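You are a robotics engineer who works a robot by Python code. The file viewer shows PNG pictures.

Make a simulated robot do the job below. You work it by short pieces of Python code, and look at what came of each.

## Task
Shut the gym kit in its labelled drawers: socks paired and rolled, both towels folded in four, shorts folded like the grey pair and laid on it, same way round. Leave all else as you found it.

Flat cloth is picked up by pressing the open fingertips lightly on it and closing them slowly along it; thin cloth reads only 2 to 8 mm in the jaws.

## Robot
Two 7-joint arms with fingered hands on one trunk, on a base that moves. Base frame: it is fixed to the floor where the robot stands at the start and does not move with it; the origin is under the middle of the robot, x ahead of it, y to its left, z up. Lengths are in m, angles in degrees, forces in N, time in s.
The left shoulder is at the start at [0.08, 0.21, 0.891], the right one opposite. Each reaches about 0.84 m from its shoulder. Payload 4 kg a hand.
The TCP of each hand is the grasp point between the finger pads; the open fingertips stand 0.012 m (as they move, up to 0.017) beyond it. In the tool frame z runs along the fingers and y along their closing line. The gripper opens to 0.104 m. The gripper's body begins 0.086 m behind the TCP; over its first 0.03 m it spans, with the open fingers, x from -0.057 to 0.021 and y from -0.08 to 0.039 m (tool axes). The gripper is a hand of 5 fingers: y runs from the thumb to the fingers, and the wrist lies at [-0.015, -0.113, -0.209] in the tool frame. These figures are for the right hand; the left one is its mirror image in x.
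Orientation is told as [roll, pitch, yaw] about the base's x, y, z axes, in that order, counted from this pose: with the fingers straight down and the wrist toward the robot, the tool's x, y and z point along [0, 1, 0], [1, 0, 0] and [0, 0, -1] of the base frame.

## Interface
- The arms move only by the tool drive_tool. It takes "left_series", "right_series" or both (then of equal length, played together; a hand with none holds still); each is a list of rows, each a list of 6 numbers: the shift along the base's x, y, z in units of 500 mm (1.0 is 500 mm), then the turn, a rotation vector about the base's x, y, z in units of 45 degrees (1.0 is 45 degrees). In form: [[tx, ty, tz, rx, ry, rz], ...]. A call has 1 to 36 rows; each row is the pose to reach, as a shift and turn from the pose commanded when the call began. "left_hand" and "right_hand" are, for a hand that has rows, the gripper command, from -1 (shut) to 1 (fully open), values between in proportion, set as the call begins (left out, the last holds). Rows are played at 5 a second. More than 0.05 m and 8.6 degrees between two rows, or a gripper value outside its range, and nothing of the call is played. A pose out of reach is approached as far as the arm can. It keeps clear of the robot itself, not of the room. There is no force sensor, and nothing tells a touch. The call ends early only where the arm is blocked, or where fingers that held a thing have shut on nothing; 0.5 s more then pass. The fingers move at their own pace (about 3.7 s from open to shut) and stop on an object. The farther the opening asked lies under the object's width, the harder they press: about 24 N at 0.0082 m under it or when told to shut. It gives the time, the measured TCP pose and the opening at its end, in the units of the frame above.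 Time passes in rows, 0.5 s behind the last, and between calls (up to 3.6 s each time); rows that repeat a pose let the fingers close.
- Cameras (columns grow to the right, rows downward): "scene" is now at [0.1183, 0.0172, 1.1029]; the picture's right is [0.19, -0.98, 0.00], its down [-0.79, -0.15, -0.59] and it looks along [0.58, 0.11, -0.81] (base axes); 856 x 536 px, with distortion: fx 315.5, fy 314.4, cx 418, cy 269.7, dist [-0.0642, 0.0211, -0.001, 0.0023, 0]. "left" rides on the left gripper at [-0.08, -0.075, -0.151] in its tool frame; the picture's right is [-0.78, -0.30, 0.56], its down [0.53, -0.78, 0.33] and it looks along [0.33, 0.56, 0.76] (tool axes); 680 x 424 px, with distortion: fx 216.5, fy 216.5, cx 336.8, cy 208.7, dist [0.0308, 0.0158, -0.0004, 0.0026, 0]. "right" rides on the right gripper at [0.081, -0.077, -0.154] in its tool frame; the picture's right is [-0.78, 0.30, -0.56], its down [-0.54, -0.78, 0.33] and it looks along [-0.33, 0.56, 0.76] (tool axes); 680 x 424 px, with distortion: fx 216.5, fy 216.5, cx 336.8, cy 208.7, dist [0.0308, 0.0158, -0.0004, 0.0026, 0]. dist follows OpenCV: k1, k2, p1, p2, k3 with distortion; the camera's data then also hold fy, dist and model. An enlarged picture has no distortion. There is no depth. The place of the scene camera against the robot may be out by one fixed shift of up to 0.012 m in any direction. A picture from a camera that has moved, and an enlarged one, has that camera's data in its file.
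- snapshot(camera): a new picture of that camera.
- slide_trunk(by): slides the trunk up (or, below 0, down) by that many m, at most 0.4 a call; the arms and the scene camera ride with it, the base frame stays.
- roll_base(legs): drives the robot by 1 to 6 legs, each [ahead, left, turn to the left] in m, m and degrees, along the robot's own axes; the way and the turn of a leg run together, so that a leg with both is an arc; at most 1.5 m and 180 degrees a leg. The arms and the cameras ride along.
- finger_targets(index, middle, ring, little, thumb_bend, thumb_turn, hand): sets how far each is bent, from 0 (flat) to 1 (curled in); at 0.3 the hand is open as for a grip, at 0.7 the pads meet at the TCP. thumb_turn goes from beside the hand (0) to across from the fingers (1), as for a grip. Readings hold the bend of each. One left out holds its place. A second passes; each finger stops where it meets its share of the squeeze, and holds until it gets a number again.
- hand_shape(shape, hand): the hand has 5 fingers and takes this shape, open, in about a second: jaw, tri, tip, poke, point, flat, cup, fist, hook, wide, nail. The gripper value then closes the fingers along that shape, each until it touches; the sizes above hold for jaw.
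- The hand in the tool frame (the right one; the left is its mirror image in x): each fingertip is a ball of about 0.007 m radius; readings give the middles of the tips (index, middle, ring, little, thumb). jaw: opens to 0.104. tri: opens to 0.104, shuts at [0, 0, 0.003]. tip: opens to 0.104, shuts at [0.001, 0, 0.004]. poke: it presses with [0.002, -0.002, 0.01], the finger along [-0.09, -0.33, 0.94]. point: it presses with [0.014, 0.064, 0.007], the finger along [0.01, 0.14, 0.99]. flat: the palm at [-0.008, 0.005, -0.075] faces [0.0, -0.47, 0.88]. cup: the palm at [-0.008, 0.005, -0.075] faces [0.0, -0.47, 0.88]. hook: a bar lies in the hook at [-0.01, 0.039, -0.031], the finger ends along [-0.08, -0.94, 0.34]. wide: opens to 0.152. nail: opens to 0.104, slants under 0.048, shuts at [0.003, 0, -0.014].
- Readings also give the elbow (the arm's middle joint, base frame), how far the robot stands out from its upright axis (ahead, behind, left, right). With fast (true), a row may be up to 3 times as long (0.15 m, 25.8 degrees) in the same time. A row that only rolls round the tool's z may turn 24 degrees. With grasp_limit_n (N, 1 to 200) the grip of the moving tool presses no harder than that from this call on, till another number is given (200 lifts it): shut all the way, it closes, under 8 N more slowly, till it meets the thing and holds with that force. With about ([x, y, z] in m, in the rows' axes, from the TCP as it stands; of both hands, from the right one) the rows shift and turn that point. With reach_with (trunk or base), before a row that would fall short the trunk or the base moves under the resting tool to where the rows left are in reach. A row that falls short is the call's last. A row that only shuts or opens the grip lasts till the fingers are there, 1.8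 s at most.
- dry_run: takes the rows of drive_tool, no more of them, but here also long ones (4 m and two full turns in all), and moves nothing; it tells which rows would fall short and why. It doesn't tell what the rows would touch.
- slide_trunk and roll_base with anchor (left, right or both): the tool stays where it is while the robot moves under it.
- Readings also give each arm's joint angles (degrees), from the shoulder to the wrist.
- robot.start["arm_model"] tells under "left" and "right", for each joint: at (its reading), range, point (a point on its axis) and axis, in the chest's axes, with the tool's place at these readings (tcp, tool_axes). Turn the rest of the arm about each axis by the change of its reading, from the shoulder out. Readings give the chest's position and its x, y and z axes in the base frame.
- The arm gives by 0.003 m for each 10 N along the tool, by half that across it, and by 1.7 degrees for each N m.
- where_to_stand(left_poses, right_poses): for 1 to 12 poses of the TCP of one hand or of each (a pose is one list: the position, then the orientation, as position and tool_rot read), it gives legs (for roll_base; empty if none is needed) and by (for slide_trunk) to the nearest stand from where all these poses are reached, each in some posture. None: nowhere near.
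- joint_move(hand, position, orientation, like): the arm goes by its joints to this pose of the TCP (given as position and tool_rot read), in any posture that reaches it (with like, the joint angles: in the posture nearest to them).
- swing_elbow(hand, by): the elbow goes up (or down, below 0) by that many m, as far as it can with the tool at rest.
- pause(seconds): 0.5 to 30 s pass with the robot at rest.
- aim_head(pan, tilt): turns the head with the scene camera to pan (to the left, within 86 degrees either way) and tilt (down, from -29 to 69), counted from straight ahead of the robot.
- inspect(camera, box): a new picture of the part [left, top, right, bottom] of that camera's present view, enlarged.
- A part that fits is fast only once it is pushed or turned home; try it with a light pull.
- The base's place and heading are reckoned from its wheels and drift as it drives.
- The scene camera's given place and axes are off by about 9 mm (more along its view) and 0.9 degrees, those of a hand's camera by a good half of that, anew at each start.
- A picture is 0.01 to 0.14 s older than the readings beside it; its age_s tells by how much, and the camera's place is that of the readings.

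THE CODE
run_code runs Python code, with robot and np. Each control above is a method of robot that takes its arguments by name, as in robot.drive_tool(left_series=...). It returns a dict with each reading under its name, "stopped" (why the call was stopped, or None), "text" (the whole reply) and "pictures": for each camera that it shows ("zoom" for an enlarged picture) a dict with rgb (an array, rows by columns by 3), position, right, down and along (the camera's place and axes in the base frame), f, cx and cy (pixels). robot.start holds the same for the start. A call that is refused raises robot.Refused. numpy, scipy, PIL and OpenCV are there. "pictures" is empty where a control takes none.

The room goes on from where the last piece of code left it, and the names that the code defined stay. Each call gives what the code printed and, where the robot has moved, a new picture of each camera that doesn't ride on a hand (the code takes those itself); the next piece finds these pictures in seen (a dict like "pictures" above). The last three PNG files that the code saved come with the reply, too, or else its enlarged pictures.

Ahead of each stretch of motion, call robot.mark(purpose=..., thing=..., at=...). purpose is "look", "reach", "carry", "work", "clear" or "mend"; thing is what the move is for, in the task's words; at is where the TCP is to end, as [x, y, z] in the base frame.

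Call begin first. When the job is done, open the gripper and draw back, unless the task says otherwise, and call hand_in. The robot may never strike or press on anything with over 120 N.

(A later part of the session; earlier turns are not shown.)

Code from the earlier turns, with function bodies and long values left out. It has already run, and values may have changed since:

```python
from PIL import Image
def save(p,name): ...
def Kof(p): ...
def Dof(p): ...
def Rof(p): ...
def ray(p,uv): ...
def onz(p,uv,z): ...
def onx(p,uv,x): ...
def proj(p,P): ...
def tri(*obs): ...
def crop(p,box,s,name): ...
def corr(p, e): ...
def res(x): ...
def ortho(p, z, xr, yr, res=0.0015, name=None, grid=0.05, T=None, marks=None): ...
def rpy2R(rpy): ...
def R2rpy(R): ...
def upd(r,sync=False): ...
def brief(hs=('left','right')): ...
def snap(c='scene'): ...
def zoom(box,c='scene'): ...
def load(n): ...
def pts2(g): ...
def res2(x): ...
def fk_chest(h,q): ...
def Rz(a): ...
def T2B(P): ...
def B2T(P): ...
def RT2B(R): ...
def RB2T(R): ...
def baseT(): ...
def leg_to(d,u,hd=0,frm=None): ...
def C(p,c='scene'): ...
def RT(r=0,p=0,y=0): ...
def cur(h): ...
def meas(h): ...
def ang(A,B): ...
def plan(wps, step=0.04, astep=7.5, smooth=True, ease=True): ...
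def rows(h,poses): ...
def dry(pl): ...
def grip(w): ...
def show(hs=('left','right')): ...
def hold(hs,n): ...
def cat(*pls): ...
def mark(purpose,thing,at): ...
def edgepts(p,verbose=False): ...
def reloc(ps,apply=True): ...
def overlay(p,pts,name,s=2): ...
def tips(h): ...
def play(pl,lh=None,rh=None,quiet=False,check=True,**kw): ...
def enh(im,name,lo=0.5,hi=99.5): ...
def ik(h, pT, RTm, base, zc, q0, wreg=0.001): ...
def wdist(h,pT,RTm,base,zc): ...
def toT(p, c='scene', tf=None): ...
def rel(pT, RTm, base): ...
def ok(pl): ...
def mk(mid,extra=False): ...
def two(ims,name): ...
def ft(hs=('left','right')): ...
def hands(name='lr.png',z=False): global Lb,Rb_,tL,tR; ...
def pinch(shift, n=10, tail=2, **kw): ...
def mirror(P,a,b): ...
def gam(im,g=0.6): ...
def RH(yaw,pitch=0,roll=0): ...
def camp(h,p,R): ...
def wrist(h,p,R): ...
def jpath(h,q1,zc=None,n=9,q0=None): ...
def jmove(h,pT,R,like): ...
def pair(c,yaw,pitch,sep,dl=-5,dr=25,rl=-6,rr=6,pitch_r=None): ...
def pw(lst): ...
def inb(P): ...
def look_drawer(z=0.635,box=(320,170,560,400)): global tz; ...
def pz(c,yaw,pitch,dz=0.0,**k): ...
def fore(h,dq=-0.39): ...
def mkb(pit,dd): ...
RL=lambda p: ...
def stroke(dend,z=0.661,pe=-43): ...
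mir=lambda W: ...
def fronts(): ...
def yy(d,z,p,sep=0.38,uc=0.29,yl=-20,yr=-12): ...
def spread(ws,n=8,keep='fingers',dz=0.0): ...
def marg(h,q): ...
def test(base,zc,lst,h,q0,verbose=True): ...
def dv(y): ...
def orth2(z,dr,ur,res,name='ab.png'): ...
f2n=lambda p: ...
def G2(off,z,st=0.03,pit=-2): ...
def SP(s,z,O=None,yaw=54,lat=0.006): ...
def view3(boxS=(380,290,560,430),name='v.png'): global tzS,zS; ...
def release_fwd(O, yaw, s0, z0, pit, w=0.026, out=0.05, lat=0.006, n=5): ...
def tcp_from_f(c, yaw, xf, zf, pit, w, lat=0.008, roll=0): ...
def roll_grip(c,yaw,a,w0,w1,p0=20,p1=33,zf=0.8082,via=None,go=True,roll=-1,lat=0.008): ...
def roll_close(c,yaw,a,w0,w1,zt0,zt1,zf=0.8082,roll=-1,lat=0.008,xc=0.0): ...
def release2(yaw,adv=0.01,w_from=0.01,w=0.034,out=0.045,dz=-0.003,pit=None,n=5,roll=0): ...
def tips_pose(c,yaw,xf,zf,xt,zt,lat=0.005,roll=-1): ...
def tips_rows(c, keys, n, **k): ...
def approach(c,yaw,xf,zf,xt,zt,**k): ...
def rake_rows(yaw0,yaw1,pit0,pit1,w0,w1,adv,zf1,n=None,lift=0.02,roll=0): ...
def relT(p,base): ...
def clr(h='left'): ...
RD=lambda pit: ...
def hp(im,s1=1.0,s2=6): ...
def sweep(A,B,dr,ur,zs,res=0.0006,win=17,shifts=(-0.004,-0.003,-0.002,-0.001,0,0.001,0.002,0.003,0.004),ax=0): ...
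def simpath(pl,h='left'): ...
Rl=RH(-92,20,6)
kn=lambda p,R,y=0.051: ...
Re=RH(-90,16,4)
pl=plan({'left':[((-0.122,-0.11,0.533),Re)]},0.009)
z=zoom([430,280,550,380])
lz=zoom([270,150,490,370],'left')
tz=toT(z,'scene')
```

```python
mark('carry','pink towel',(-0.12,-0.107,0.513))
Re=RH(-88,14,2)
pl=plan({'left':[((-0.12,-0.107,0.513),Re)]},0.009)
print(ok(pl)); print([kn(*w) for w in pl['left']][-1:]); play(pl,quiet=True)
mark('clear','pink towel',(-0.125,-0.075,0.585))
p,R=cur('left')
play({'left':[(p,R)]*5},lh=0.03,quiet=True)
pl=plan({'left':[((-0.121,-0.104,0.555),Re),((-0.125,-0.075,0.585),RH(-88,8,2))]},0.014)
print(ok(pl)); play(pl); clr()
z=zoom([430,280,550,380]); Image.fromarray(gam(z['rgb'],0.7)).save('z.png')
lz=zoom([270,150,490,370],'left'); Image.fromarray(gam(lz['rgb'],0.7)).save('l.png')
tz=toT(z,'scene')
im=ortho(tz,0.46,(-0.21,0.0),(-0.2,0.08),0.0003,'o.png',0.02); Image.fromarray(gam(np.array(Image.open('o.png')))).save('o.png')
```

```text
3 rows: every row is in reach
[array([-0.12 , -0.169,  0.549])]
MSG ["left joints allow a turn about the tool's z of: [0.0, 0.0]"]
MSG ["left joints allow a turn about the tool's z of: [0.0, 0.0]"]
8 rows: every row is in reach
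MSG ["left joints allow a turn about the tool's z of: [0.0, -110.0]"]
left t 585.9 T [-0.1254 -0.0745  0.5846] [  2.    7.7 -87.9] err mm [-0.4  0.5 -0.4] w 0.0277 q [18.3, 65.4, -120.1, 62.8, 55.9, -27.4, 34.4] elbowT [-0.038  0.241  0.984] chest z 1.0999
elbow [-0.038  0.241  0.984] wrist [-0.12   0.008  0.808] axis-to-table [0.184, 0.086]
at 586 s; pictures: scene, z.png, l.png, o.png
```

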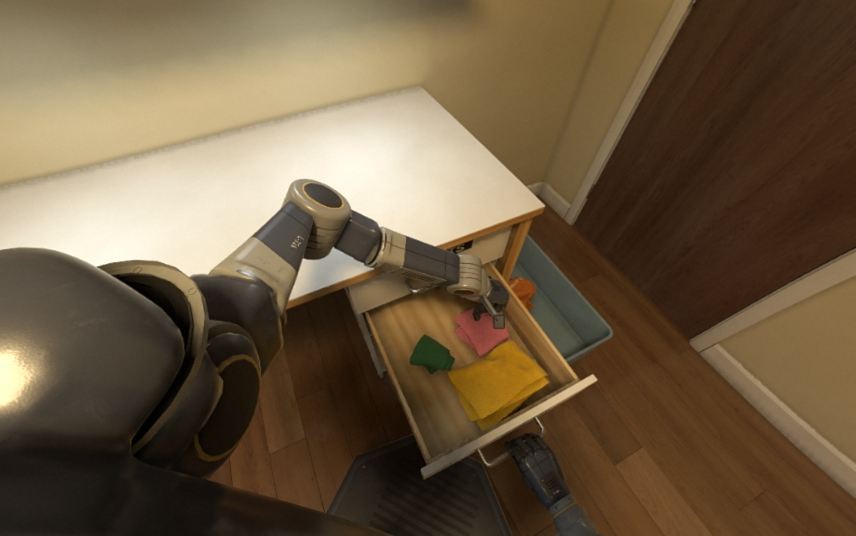

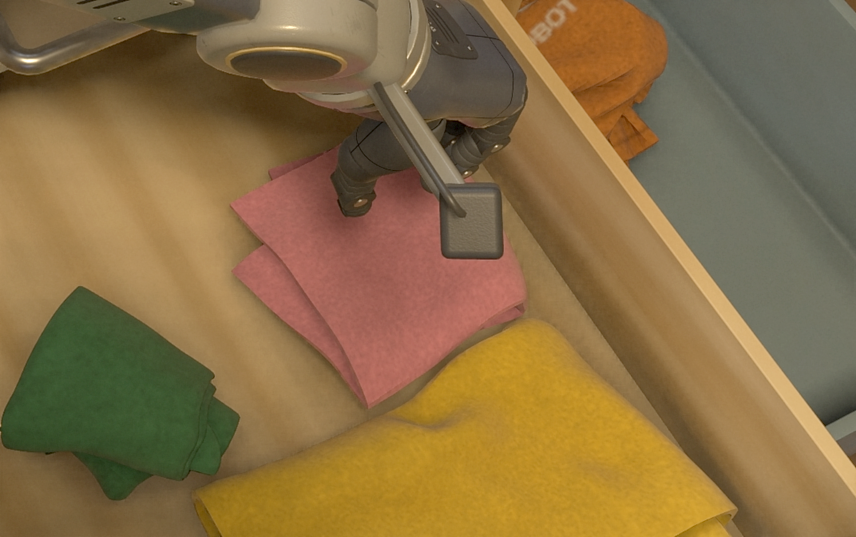

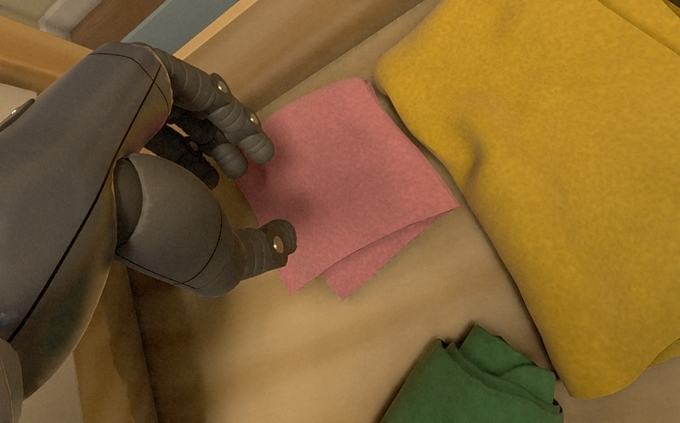

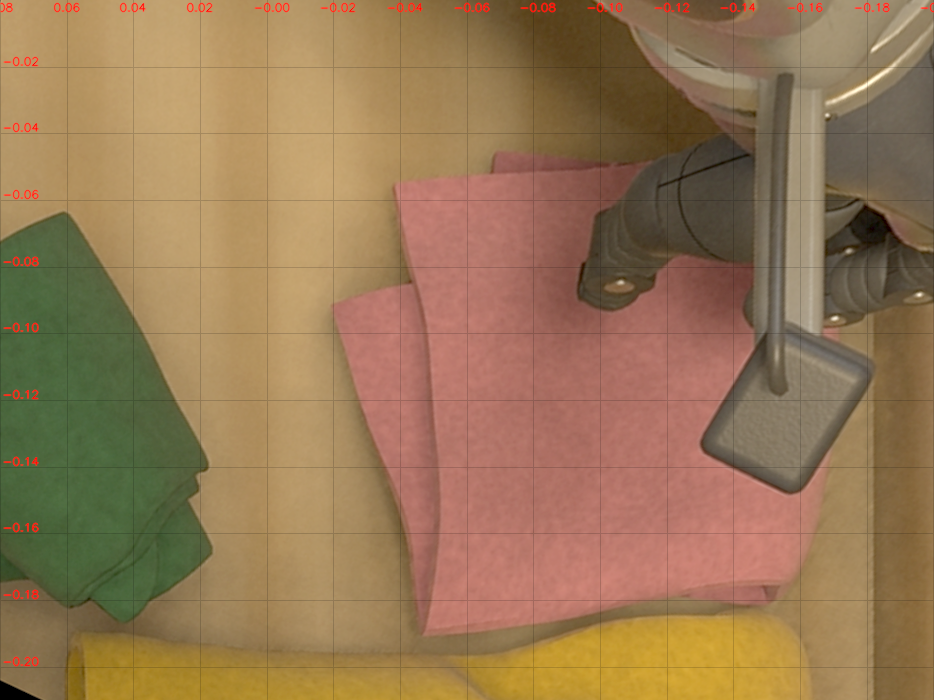

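```python
z=zoom([450,302,500,360]); Image.fromarray(gam(z['rgb'],0.65)).save('z.png')
lz=zoom([335,225,450,320],'left'); Image.fromarray(gam(lz['rgb'],0.65)).save('l.png')
tz=toT(z,'scene'); tl=toT(lz,'left'); print(tl['position'])
im=ortho(toT(snap('left'),'left'),0.455,(-0.21,0.0),(-0.2,0.08),0.0003,'o.png',0.02); Image.fromarray(gam(np.array(Image.open('o.png')))).save('o.png')
```

```text
[-0.2227 -0.0147  0.7559]
at 586 s; pictures: z.png, l.png, o.png
```

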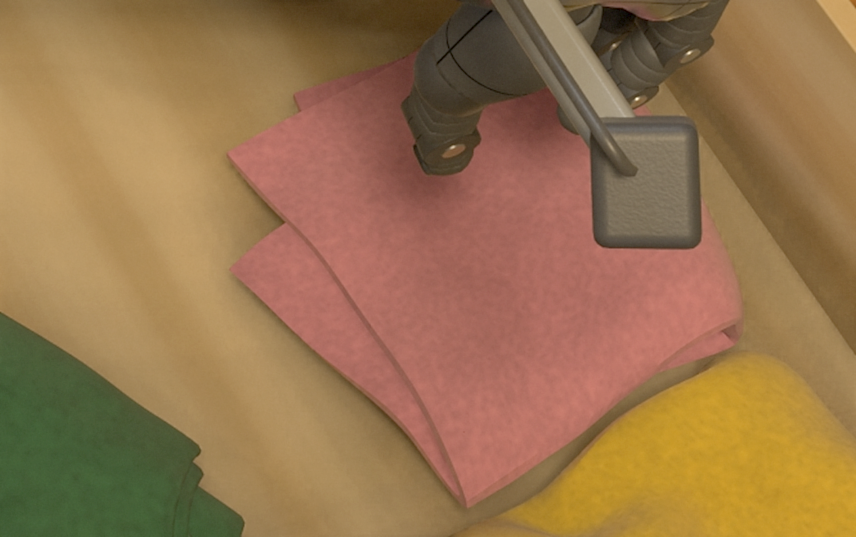

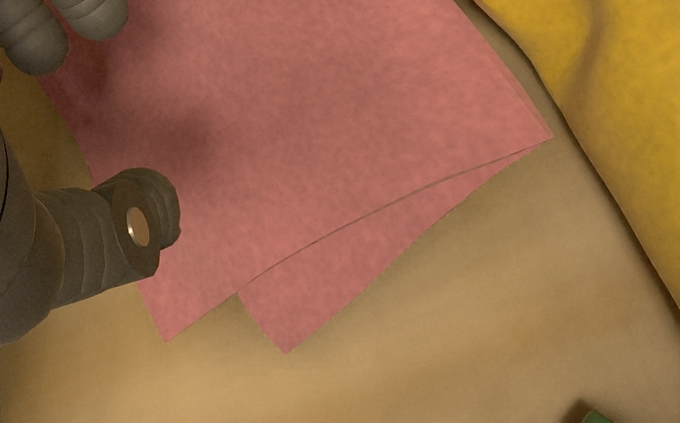

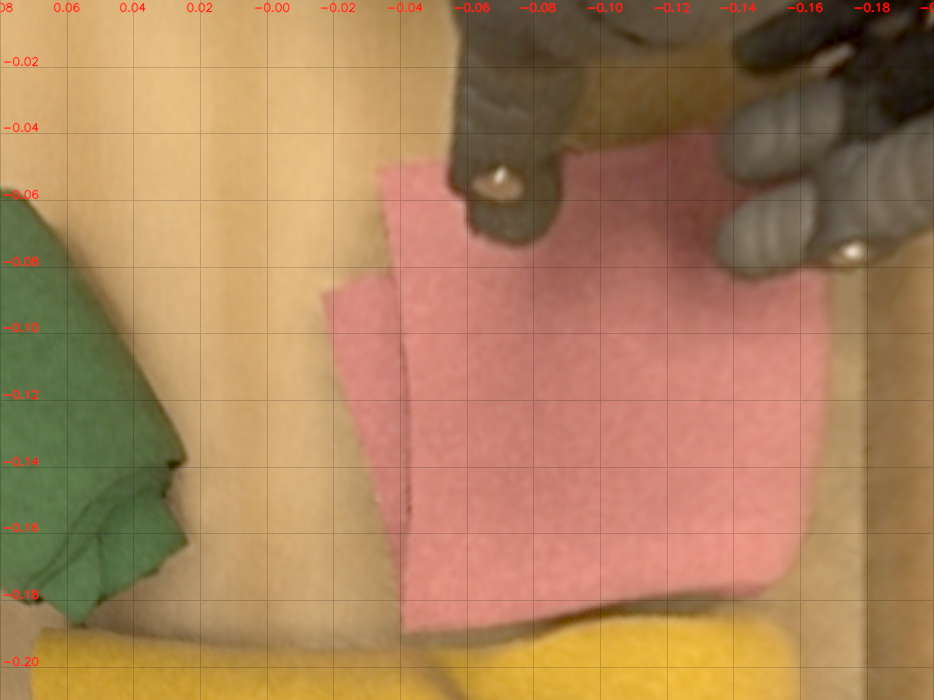

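```python
Rn=RH(-82,-20,10); th=np.array([0,-0.037,0.004])
tcp=lambda t:np.array(t)-Rn@th
A=tcp((-0.104,-0.002,0.50)); B=tcp((-0.104,-0.003,0.4562)); C1=tcp((-0.099,-0.028,0.4562)); C2=tcp((-0.094,-0.047,0.4562))
print(A.round(3),B.round(3),C2.round(3))
for nm,v in [('index',(-0.006,0.037,0.004)),('ring',(0.028,0.037,0.0)),('thumb joint',(0,-0.06,-0.035)),('thumb base',(0,-0.068,-0.08)),('wrist',(0.015,-0.113,-0.209)),('cam',(-0.08,-0.075,-0.151))]:
    print(nm,(B+Rn@np.array(v)).round(3),(C2+Rn@np.array(v)).round(3))
pl=plan({'left':[(A,Rn),(B,Rn,0.012),(C1,Rn,0.005),(C2,Rn,0.005)]},0.02)
print(ok(pl)); simpath(pl)
```

```text
[-0.1   -0.035  0.516] [-0.1   -0.036  0.473] [-0.09  -0.08   0.473]
index [-0.1   -0.073  0.481] [-0.09  -0.117  0.481]
ring [-0.068 -0.065  0.49 ] [-0.058 -0.109  0.49 ]
thumb joint [-0.116  0.03   0.484] [-0.106 -0.014  0.484]
thumb base [-0.126  0.052  0.523] [-0.116  0.008  0.523]
wrist [-0.146  0.137  0.63 ] [-0.136  0.093  0.63 ]
cam [-0.22   0.065  0.574] [-0.21   0.021  0.574]
18 rows: every row is in reach
0 [-0.12  -0.067  0.575] [  22.   61. -119.   63.   45.  -26.   39.] 0.0 [-0.042  0.262  0.966] [0.167, 0.081] [-0.212 -0.007  0.728]
2 [-0.105 -0.043  0.541] [  41.   38. -107.   64.    1.  -20.   44.] 0.0 [-0.095  0.364  0.868] [0.095, 0.081] [-0.213  0.043  0.669]
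4 [-0.1   -0.035  0.512] [ 51.  14. -83.  56. -26.  -1.  32.] 0.0 [-0.216  0.395  0.809] [0.187, 0.117] [-0.221  0.067  0.613]
6 [-0.1   -0.036  0.482] [ 30.  12. -56.  46. -22.   6.  21.] 0.0 [-0.234  0.373  0.804] [0.205, 0.117] [-0.221  0.066  0.583]
8 [-0.1   -0.037  0.473] [ 22.  12. -48.  42. -18.   8.  16.] 0.0 [-0.235  0.364  0.804] [0.206, 0.117] [-0.22   0.065  0.574]
10 [-0.098 -0.046  0.473] [ 17.  14. -43.  40. -15.   8.  14.] 0.0 [-0.231  0.355  0.805] [0.202, 0.115] [-0.219  0.056  0.574]
12 [-0.096 -0.058  0.473] [ 11.  16. -38.  37. -12.   8.  11.] 0.0 [-0.227  0.342  0.807] [0.198, 0.113] [-0.216  0.044  0.574]
14 [-0.093 -0.068  0.473] [  7.  18. -35.  34. -10.   9.   9.] 0.0 [-0.224  0.331  0.809] [0.195, 0.11] [-0.214  0.034  0.574]
16 [-0.091 -0.078  0.473] [  3.  20. -32.  31.  -8.   9.   8.] 0.0 [-0.22   0.32   0.812] [0.191, 0.108] [-0.211  0.024  0.574]
17 [-0.09  -0.08   0.473] [  2.  20. -31.  30.  -7.  10.   8.] 0.0 [-0.219  0.316  0.813] [0.19, 0.107] [-0.211  0.022  0.574]
at 586 s; pictures: scene
```

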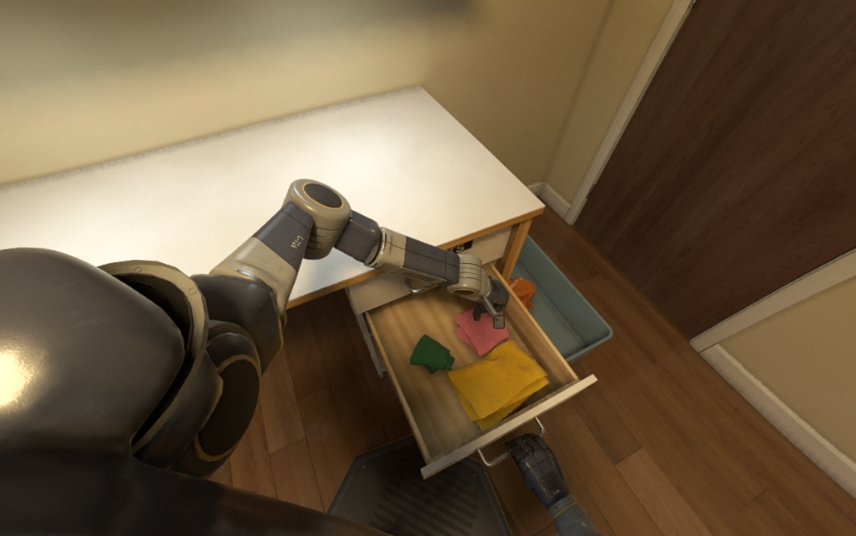

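```python
mark('mend','pink towel',tuple(C2))
A=tcp((-0.104,-0.006,0.495)); B=tcp((-0.103,-0.007,0.4575)); C1=tcp((-0.097,-0.035,0.4562))
pl=plan({'left':[((-0.122,-0.052,0.555),RH(-84,-8,9)),(A,Rn),(B,Rn,0.011),(C1,Rn,0.005)]},0.02)
print(ok(pl)); play(pl,lh=0.06); clr(); ft(['left'])
z=zoom([430,280,550,380]); Image.fromarray(gam(z['rgb'],0.7)).save('z.png')
lz=zoom([250,110,490,330],'left'); Image.fromarray(gam(lz['rgb'],0.7)).save('l.png')
tl=toT(lz,'left')
im=ortho(tl,0.46,(-0.21,0.0),(-0.2,0.08),0.0003,'o.png',0.02); Image.fromarray(gam(np.array(Image.open('o.png')))).save('o.png')
```

```text
16 rows: every row is in reach
MSG ["left joints allow a turn about the tool's z of: [80.0, 0.0]"]
left t 589.6 T [-0.0952 -0.0681  0.4739] [ 10.1 -19.7 -82. ] err mm [-2.1  0.1  1.3] w 0.0615 q [-0.4, 15.4, -20.7, 36.2, -31.8, 8.4, 23.9] elbowT [-0.238  0.331  0.807] chest z 1.1007
elbow [-0.238  0.331  0.807] wrist [-0.139  0.105  0.63 ] axis-to-table [0.209, 0.11]
left tips [[-0.0953, -0.1048, 0.482], [-0.0786, -0.1016, 0.4841], [-0.063, -0.0973, 0.4911], [-0.0524, -0.0938, 0.5053], [-0.0994, -0.033, 0.458]] bend [0.47, 0.47, 0.47, 0.46, 0.46, 1.0]
at 590 s; pictures: scene, z.png, l.png, o.png
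```

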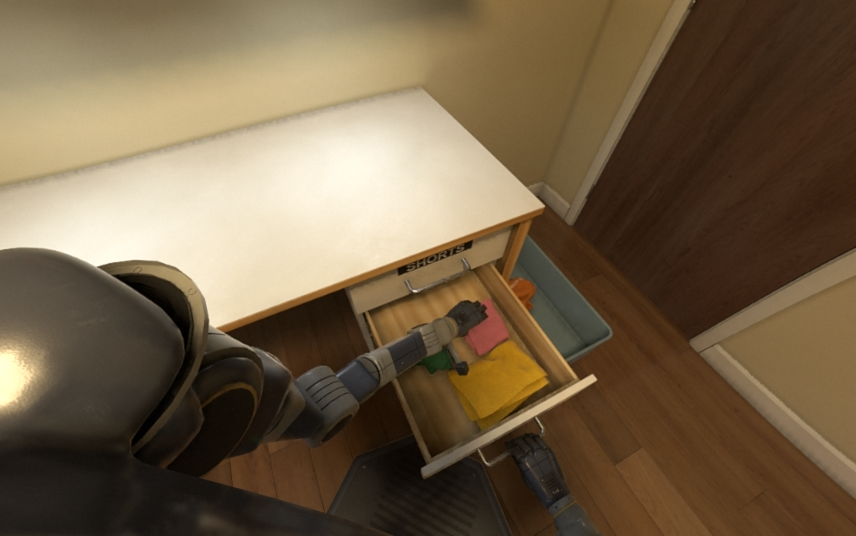

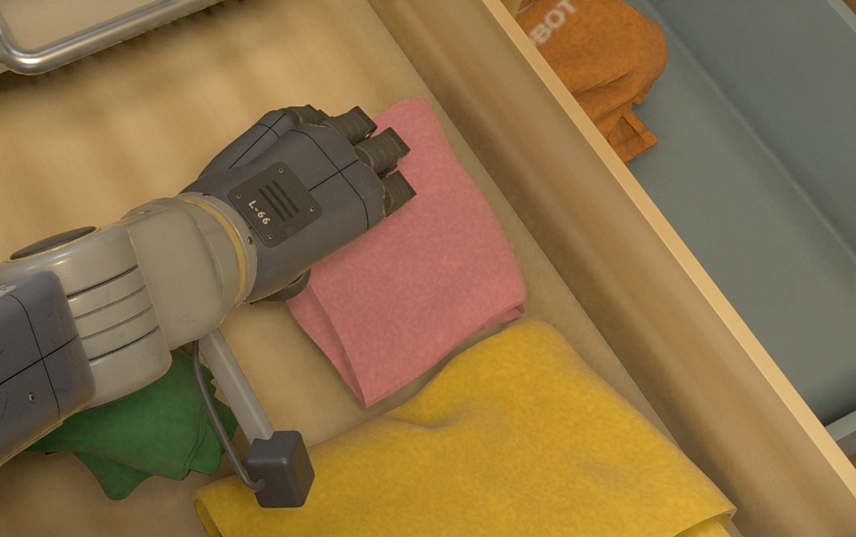

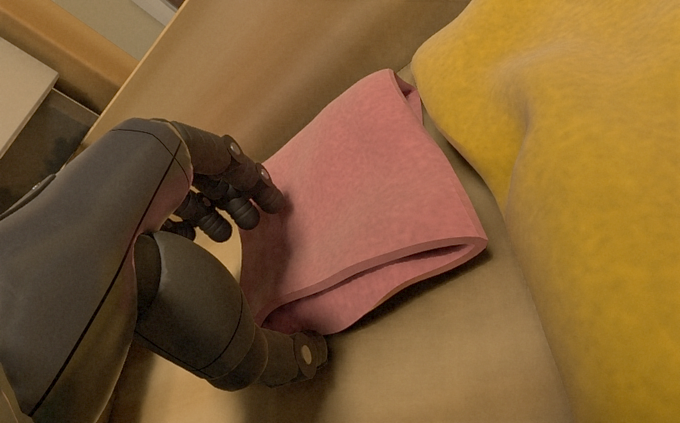

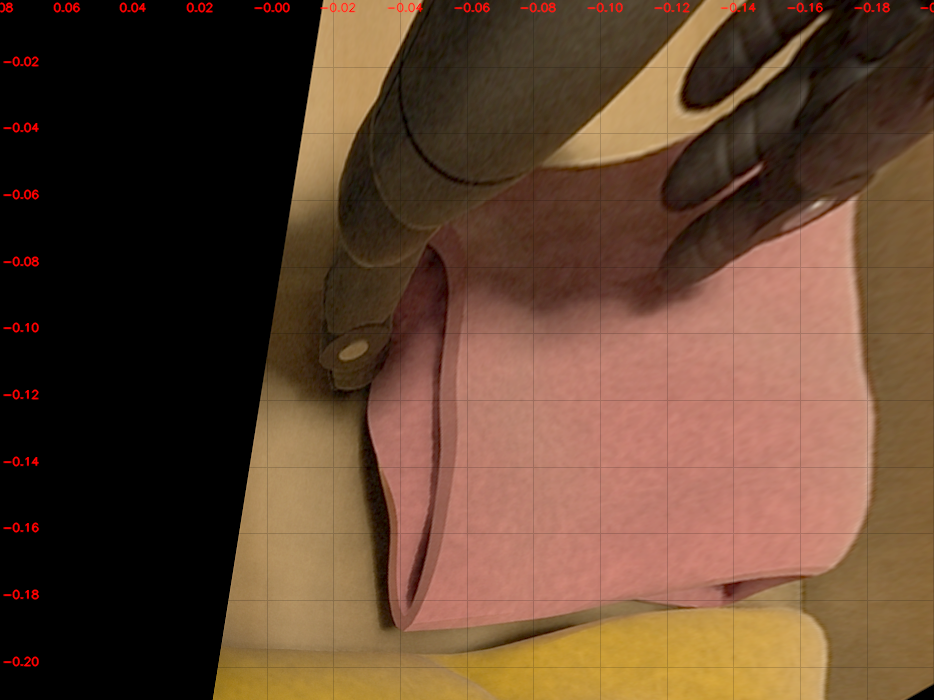

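```python
lz=zoom([335,200,460,305],'left'); Image.fromarray(gam(lz['rgb'],0.55)).save('l.png'); tl=toT(lz,'left')
z=zoom([458,325,498,362]); Image.fromarray(gam(z['rgb'],0.6)).save('z.png'); tz=toT(z,'scene')
print(tl['position'])
```

```text
[-0.229   0.0443  0.5826]
at 590 s; pictures: l.png, z.png
```

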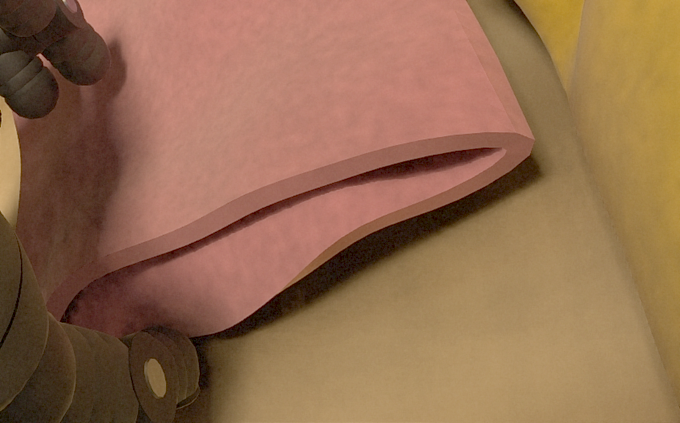

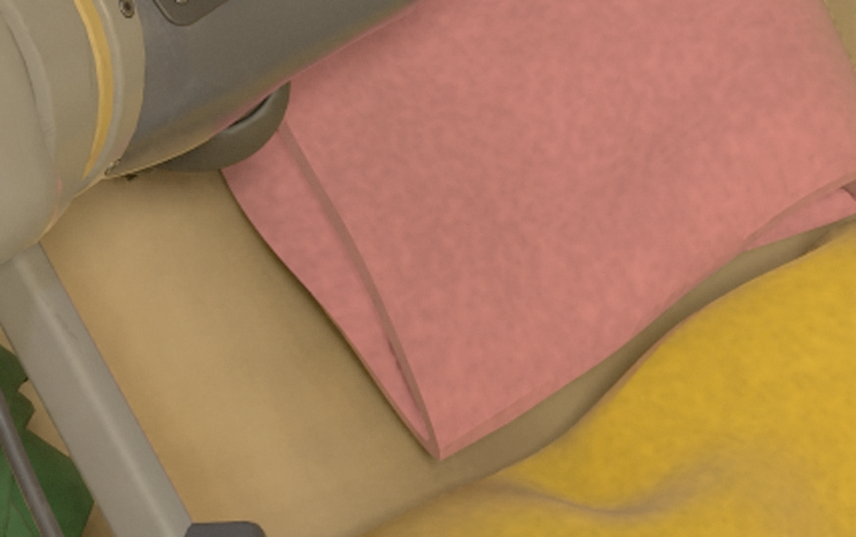

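```python
Rn=RH(-86,-26,6); th=np.array([0,-0.03,0.004])
tcp=lambda t:np.array(t)-Rn@th
p,R=cur('left')
A=tcp((-0.15,-0.017,0.458)); B=tcp((-0.151,-0.024,0.4548)); C1=tcp((-0.151,-0.048,0.4548))
print(A.round(3),C1.round(3))
for nm,v in [('index',(-0.006,0.03,0.004)),('ring',(0.028,0.03,0.0)),('thumb bend',(0,-0.052,-0.04)),('thumb base',(0,-0.06,-0.08)),('wrist',(0.015,-0.113,-0.209)),('cam',(-0.08,-0.075,-0.151))]:
    print(nm,(A+Rn@np.array(v)).round(3),(C1+Rn@np.array(v)).round(3))
mark('mend','pink towel',tuple(C1))
pl=plan({'left':[(p+np.array([-0.008,0.021,0.003]),RH(-83,-21,9),0.008),(A,Rn,0.014),(B,Rn,0.006),(C1,Rn,0.006)]},0.02)
print(ok(pl)); play(pl,lh=0.046); clr(); ft(['left'])
z=zoom([430,280,550,380]); Image.fromarray(gam(z['rgb'],0.7)).save('z.png')
lz=zoom([270,150,470,310],'left'); Image.fromarray(gam(lz['rgb'],0.6)).save('l.png')
```

```text
[-0.149 -0.042  0.475] [-0.15  -0.073  0.472]
index [-0.152 -0.071  0.484] [-0.153 -0.102  0.481]
ring [-0.119 -0.066  0.491] [-0.12  -0.097  0.487]
thumb bend [-0.157  0.022  0.488] [-0.158 -0.009  0.484]
thumb base [-0.163  0.046  0.52 ] [-0.164  0.015  0.517]
wrist [-0.169  0.15   0.613] [-0.17   0.119  0.61 ]
cam [-0.253  0.08   0.569] [-0.254  0.049  0.566]
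13 rows: every row is in reach
MSG ["left joints allow a turn about the tool's z of: [100.0, -130.0]"]
left t 592.6 T [-0.1504 -0.0732  0.4741] [  6.1 -25.8 -86. ] err mm [-0.8 -0.   2.6] w 0.0458 q [-1.4, 12.8, -24.5, 35.1, -22.2, 18.0, 17.6] elbowT [-0.246  0.341  0.804] chest z 1.1007
elbow [-0.246  0.341  0.804] wrist [-0.17   0.119  0.61 ] axis-to-table [0.217, 0.141]
left tips [[-0.1542, -0.1031, 0.4828], [-0.1372, -0.1009, 0.4847], [-0.121, -0.0969, 0.4898], [-0.1084, -0.0921, 0.5023], [-0.1507, -0.0469, 0.4581]] bend [0.52, 0.52, 0.52, 0.52, 0.53, 1.0]
at 593 s; pictures: scene, z.png, l.png
```

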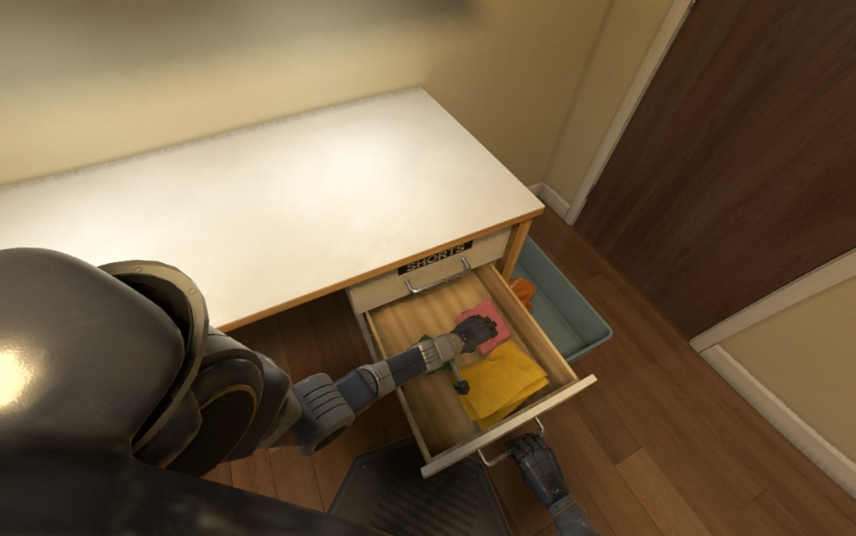

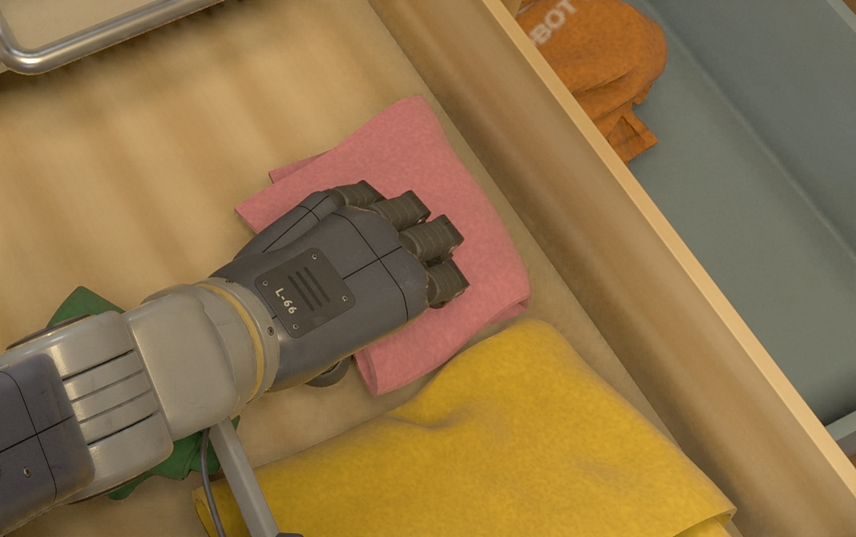

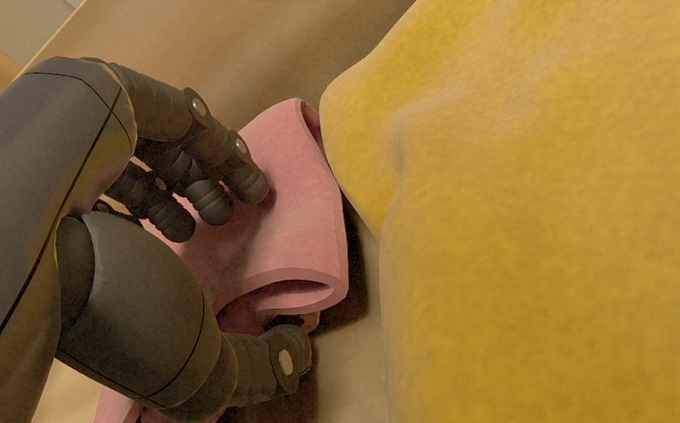

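```python
lz=zoom([315,230,390,290],'left'); Image.fromarray(gam(lz['rgb'],0.42)).save('l.png'); tl=toT(lz,'left')
print(proj(tl,[(-0.1507,-0.0469,0.4581),(-0.1507,-0.04,0.475),(-0.175,-0.062,0.456)]).round(0))
lz2=zoom([260,240,400,360],'left'); Image.fromarray(gam(lz2['rgb'],0.45)).save('l2.png')
```

```text
[[282. 343.]
 [178. 329.]
 [440. 171.]]
at 593 s; pictures: l.png, l2.png
```

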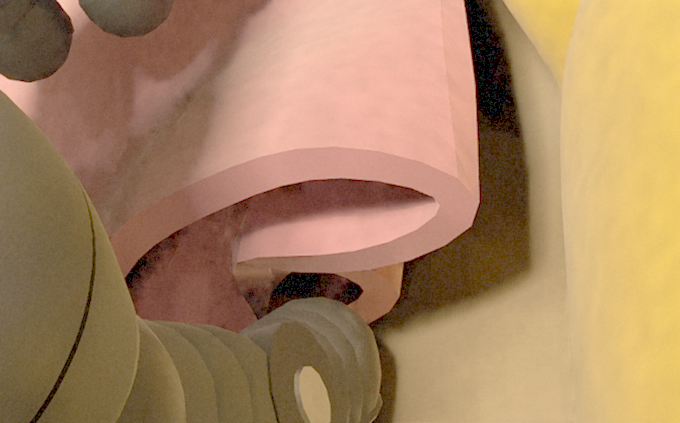

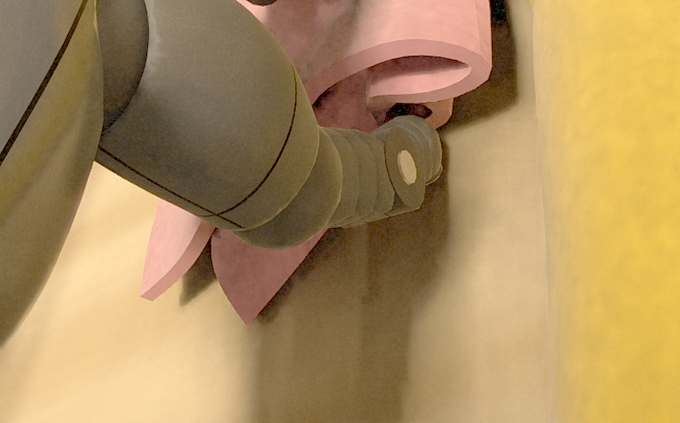

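```python
mark('mend','pink towel',(-0.15,-0.058,0.4685))
pinch({'left':(0,0.0155,-0.003)},8,2); ft(['left'])
z=zoom([430,280,550,380]); Image.fromarray(gam(z['rgb'],0.7)).save('z.png')
lz=zoom([290,180,430,300],'left'); Image.fromarray(gam(lz['rgb'],0.48)).save('l.png')
```

```text
MSG ["left joints allow a turn about the tool's z of: [130.0, -10.0]"]
left t 595.0 T [-0.1499 -0.0579  0.4701] [  6.1 -26.2 -86. ] err mm [-0.2 -0.2  1.6] w 0.0 q [2.3, 10.5, -25.7, 36.4, -25.8, 19.9, 19.2] elbowT [-0.252  0.352  0.803] chest z 1.1007
left tips [[-0.155, -0.0674, 0.4683], [-0.1378, -0.0641, 0.4701], [-0.1219, -0.0554, 0.473], [-0.1092, -0.049, 0.4868], [-0.1506, -0.0491, 0.4614]] bend [0.66, 0.7, 0.71, 0.72, 0.68, 1.0]
at 595 s; pictures: scene, z.png, l.png
```

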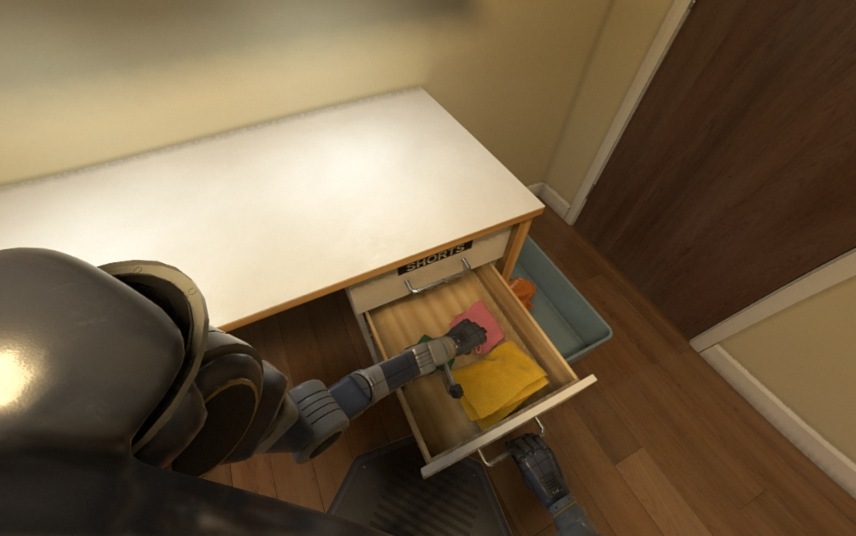

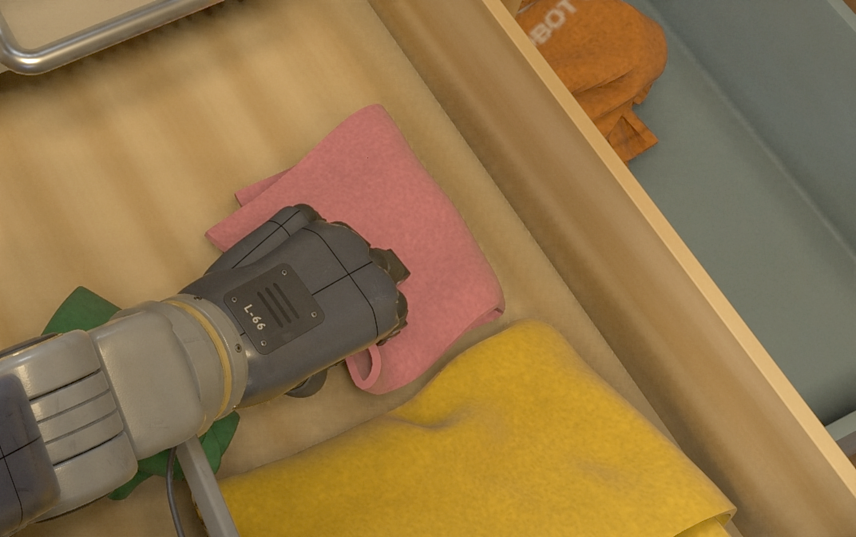

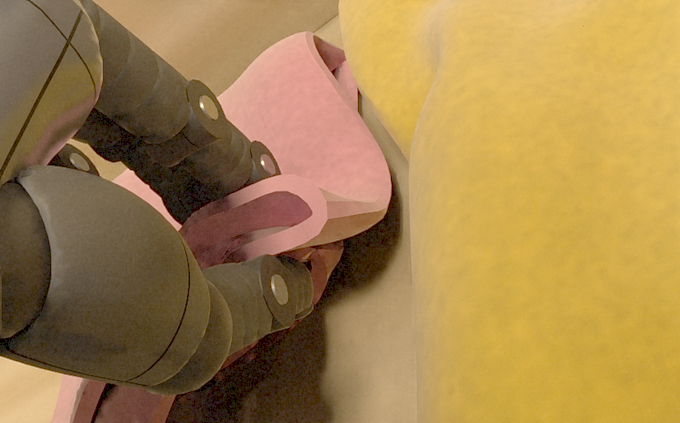

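```python
mark('mend','pink towel',(-0.145,-0.068,0.51))
pl=plan({'left':[((-0.145,-0.068,0.51),Rn)]},0.009)
print(ok(pl)); play(pl); ft(['left'])
z=zoom([430,280,550,380]); Image.fromarray(gam(z['rgb'],0.7)).save('z.png')
lz=zoom([260,170,470,350],'left'); Image.fromarray(gam(lz['rgb'],0.48)).save('l.png')
```

```text
6 rows: every row is in reach
MSG ["left joints allow a turn about the tool's z of: [300.0, 0.0]"]
left t 596.5 T [-0.1458 -0.0675  0.5096] [  6.  -25.9 -85.9] err mm [-0.8  0.5 -0.4] w 0.0 q [16.5, 7.6, -39.4, 49.8, -48.0, 12.0, 42.3] elbowT [-0.255  0.37   0.801] chest z 1.1007
left tips [[-0.1515, -0.0762, 0.5083], [-0.1337, -0.0737, 0.5096], [-0.1188, -0.0643, 0.5124], [-0.1051, -0.0586, 0.5263], [-0.147, -0.0586, 0.5019]] bend [0.66, 0.7, 0.72, 0.72, 0.68, 1.0]
at 597 s; pictures: scene, z.png, l.png
```

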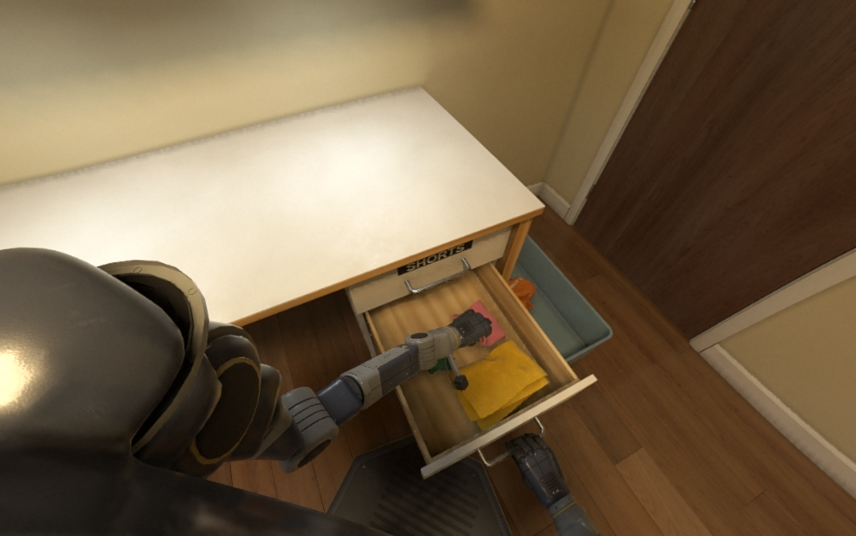

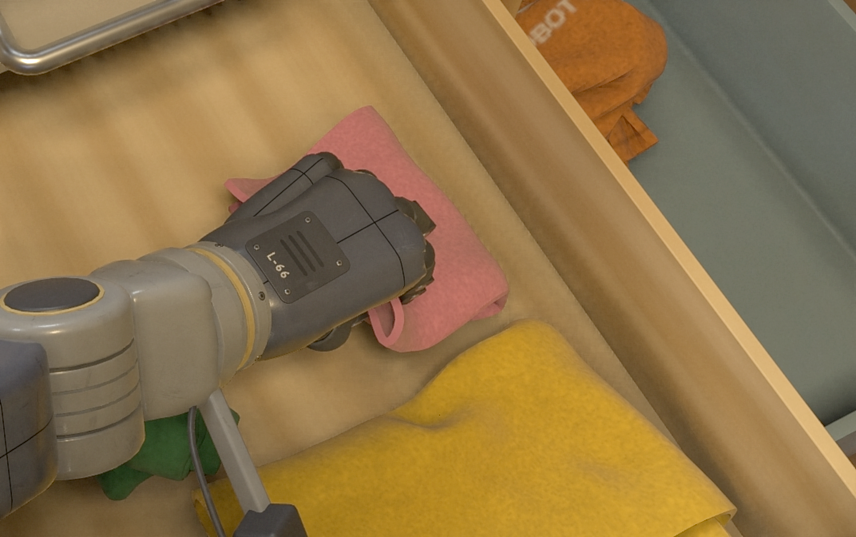

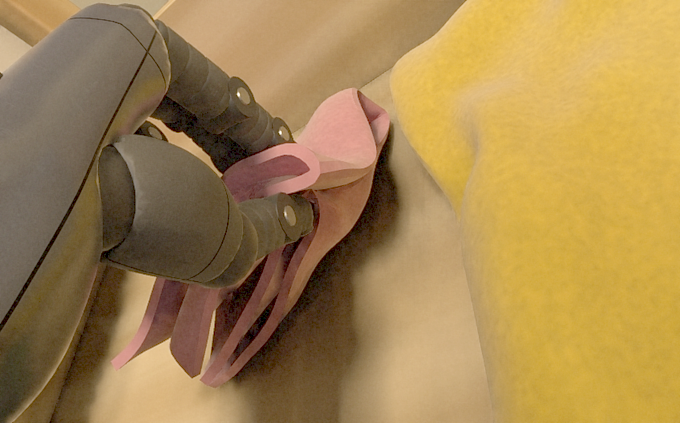

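```python
lz=zoom([315,225,405,305],'left'); Image.fromarray(gam(lz['rgb'],0.4)).save('l.png')
lz2=zoom([265,265,385,350],'left'); Image.fromarray(gam(lz2['rgb'],0.42)).save('l2.png')
z=zoom([450,295,510,355]); Image.fromarray(gam(z['rgb'],0.6)).save('z.png')
```

```text
at 597 s; pictures: l.png, l2.png, z.png
```

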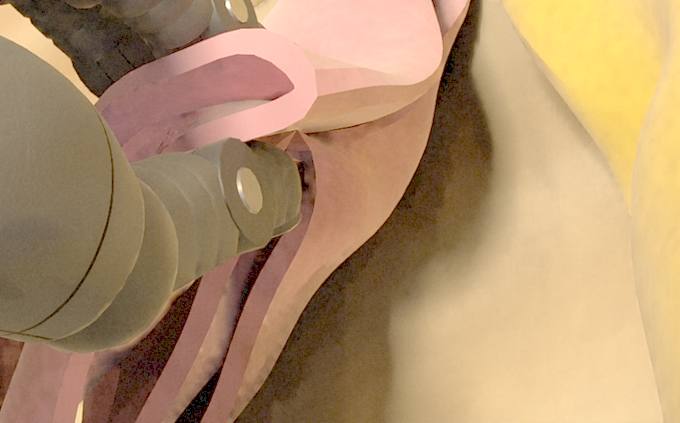

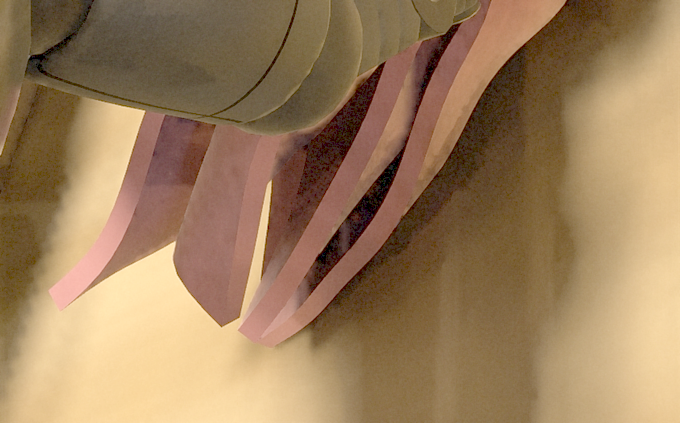

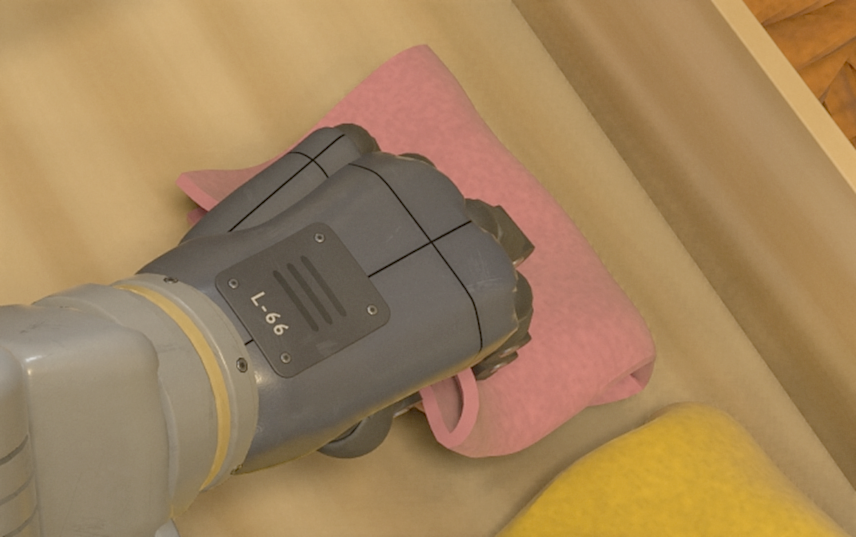

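```python
mark('mend','pink towel',(-0.145,-0.068,0.51))
r=upd(robot.finger_targets(thumb_bend=0.635,hand='left')); ft(['left'])
lz=zoom([260,170,470,350],'left'); Image.fromarray(gam(lz['rgb'],0.48)).save('l.png')
lz2=zoom([315,225,405,305],'left'); Image.fromarray(gam(lz2['rgb'],0.4)).save('l2.png')
```

```text
left tips [[-0.1511, -0.0615, 0.5054], [-0.1345, -0.064, 0.5085], [-0.1183, -0.0641, 0.5122], [-0.1046, -0.0585, 0.5261], [-0.1429, -0.0463, 0.4957]] bend [0.74, 0.73, 0.72, 0.72, 0.59, 1.0]
at 598 s; pictures: scene, l.png, l2.png
```

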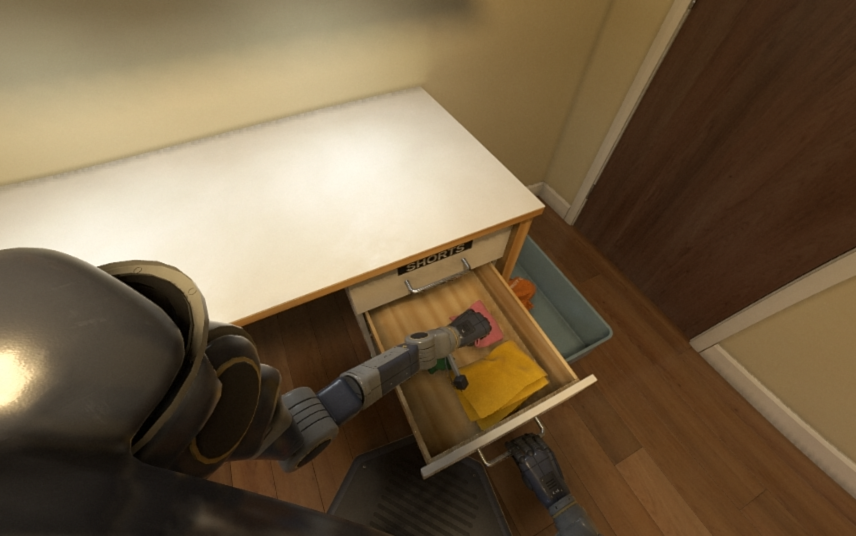

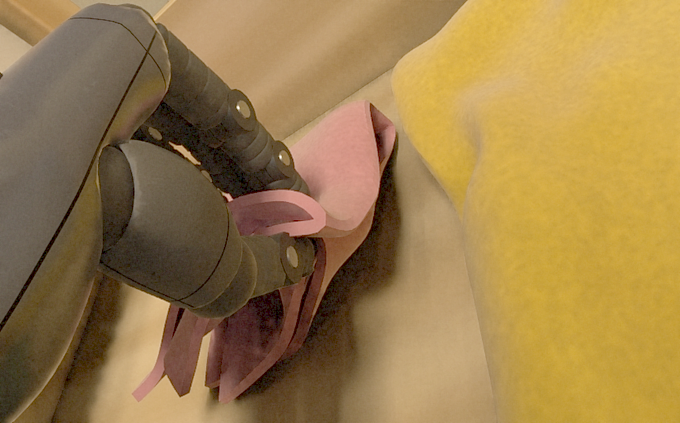

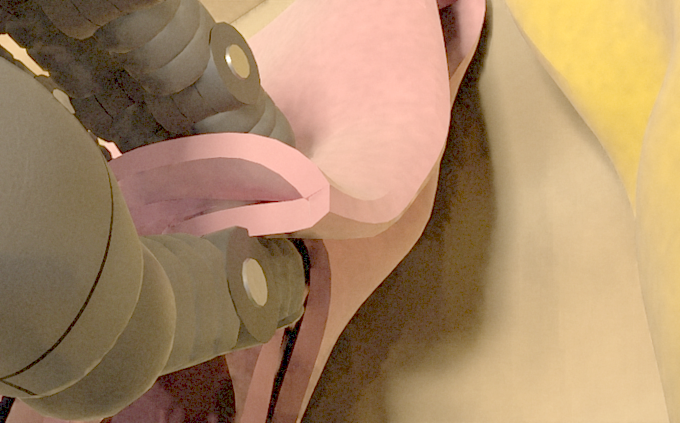

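```python
r=upd(robot.finger_targets(thumb_bend=0.60,index=0.695,middle=0.69,ring=0.69,hand='left')); ft(['left'])
lz=zoom([260,170,470,350],'left'); Image.fromarray(gam(lz['rgb'],0.48)).save('l.png')
lz2=zoom([315,225,405,305],'left'); Image.fromarray(gam(lz2['rgb'],0.4)).save('l2.png')
```

```text
left tips [[-0.1509, -0.0766, 0.5095], [-0.1333, -0.0753, 0.5105], [-0.1175, -0.0711, 0.5157], [-0.1046, -0.0584, 0.5262], [-0.1418, -0.0498, 0.4985]] bend [0.69, 0.69, 0.7, 0.72, 0.59, 1.0]
at 599 s; pictures: scene, l.png, l2.png
```

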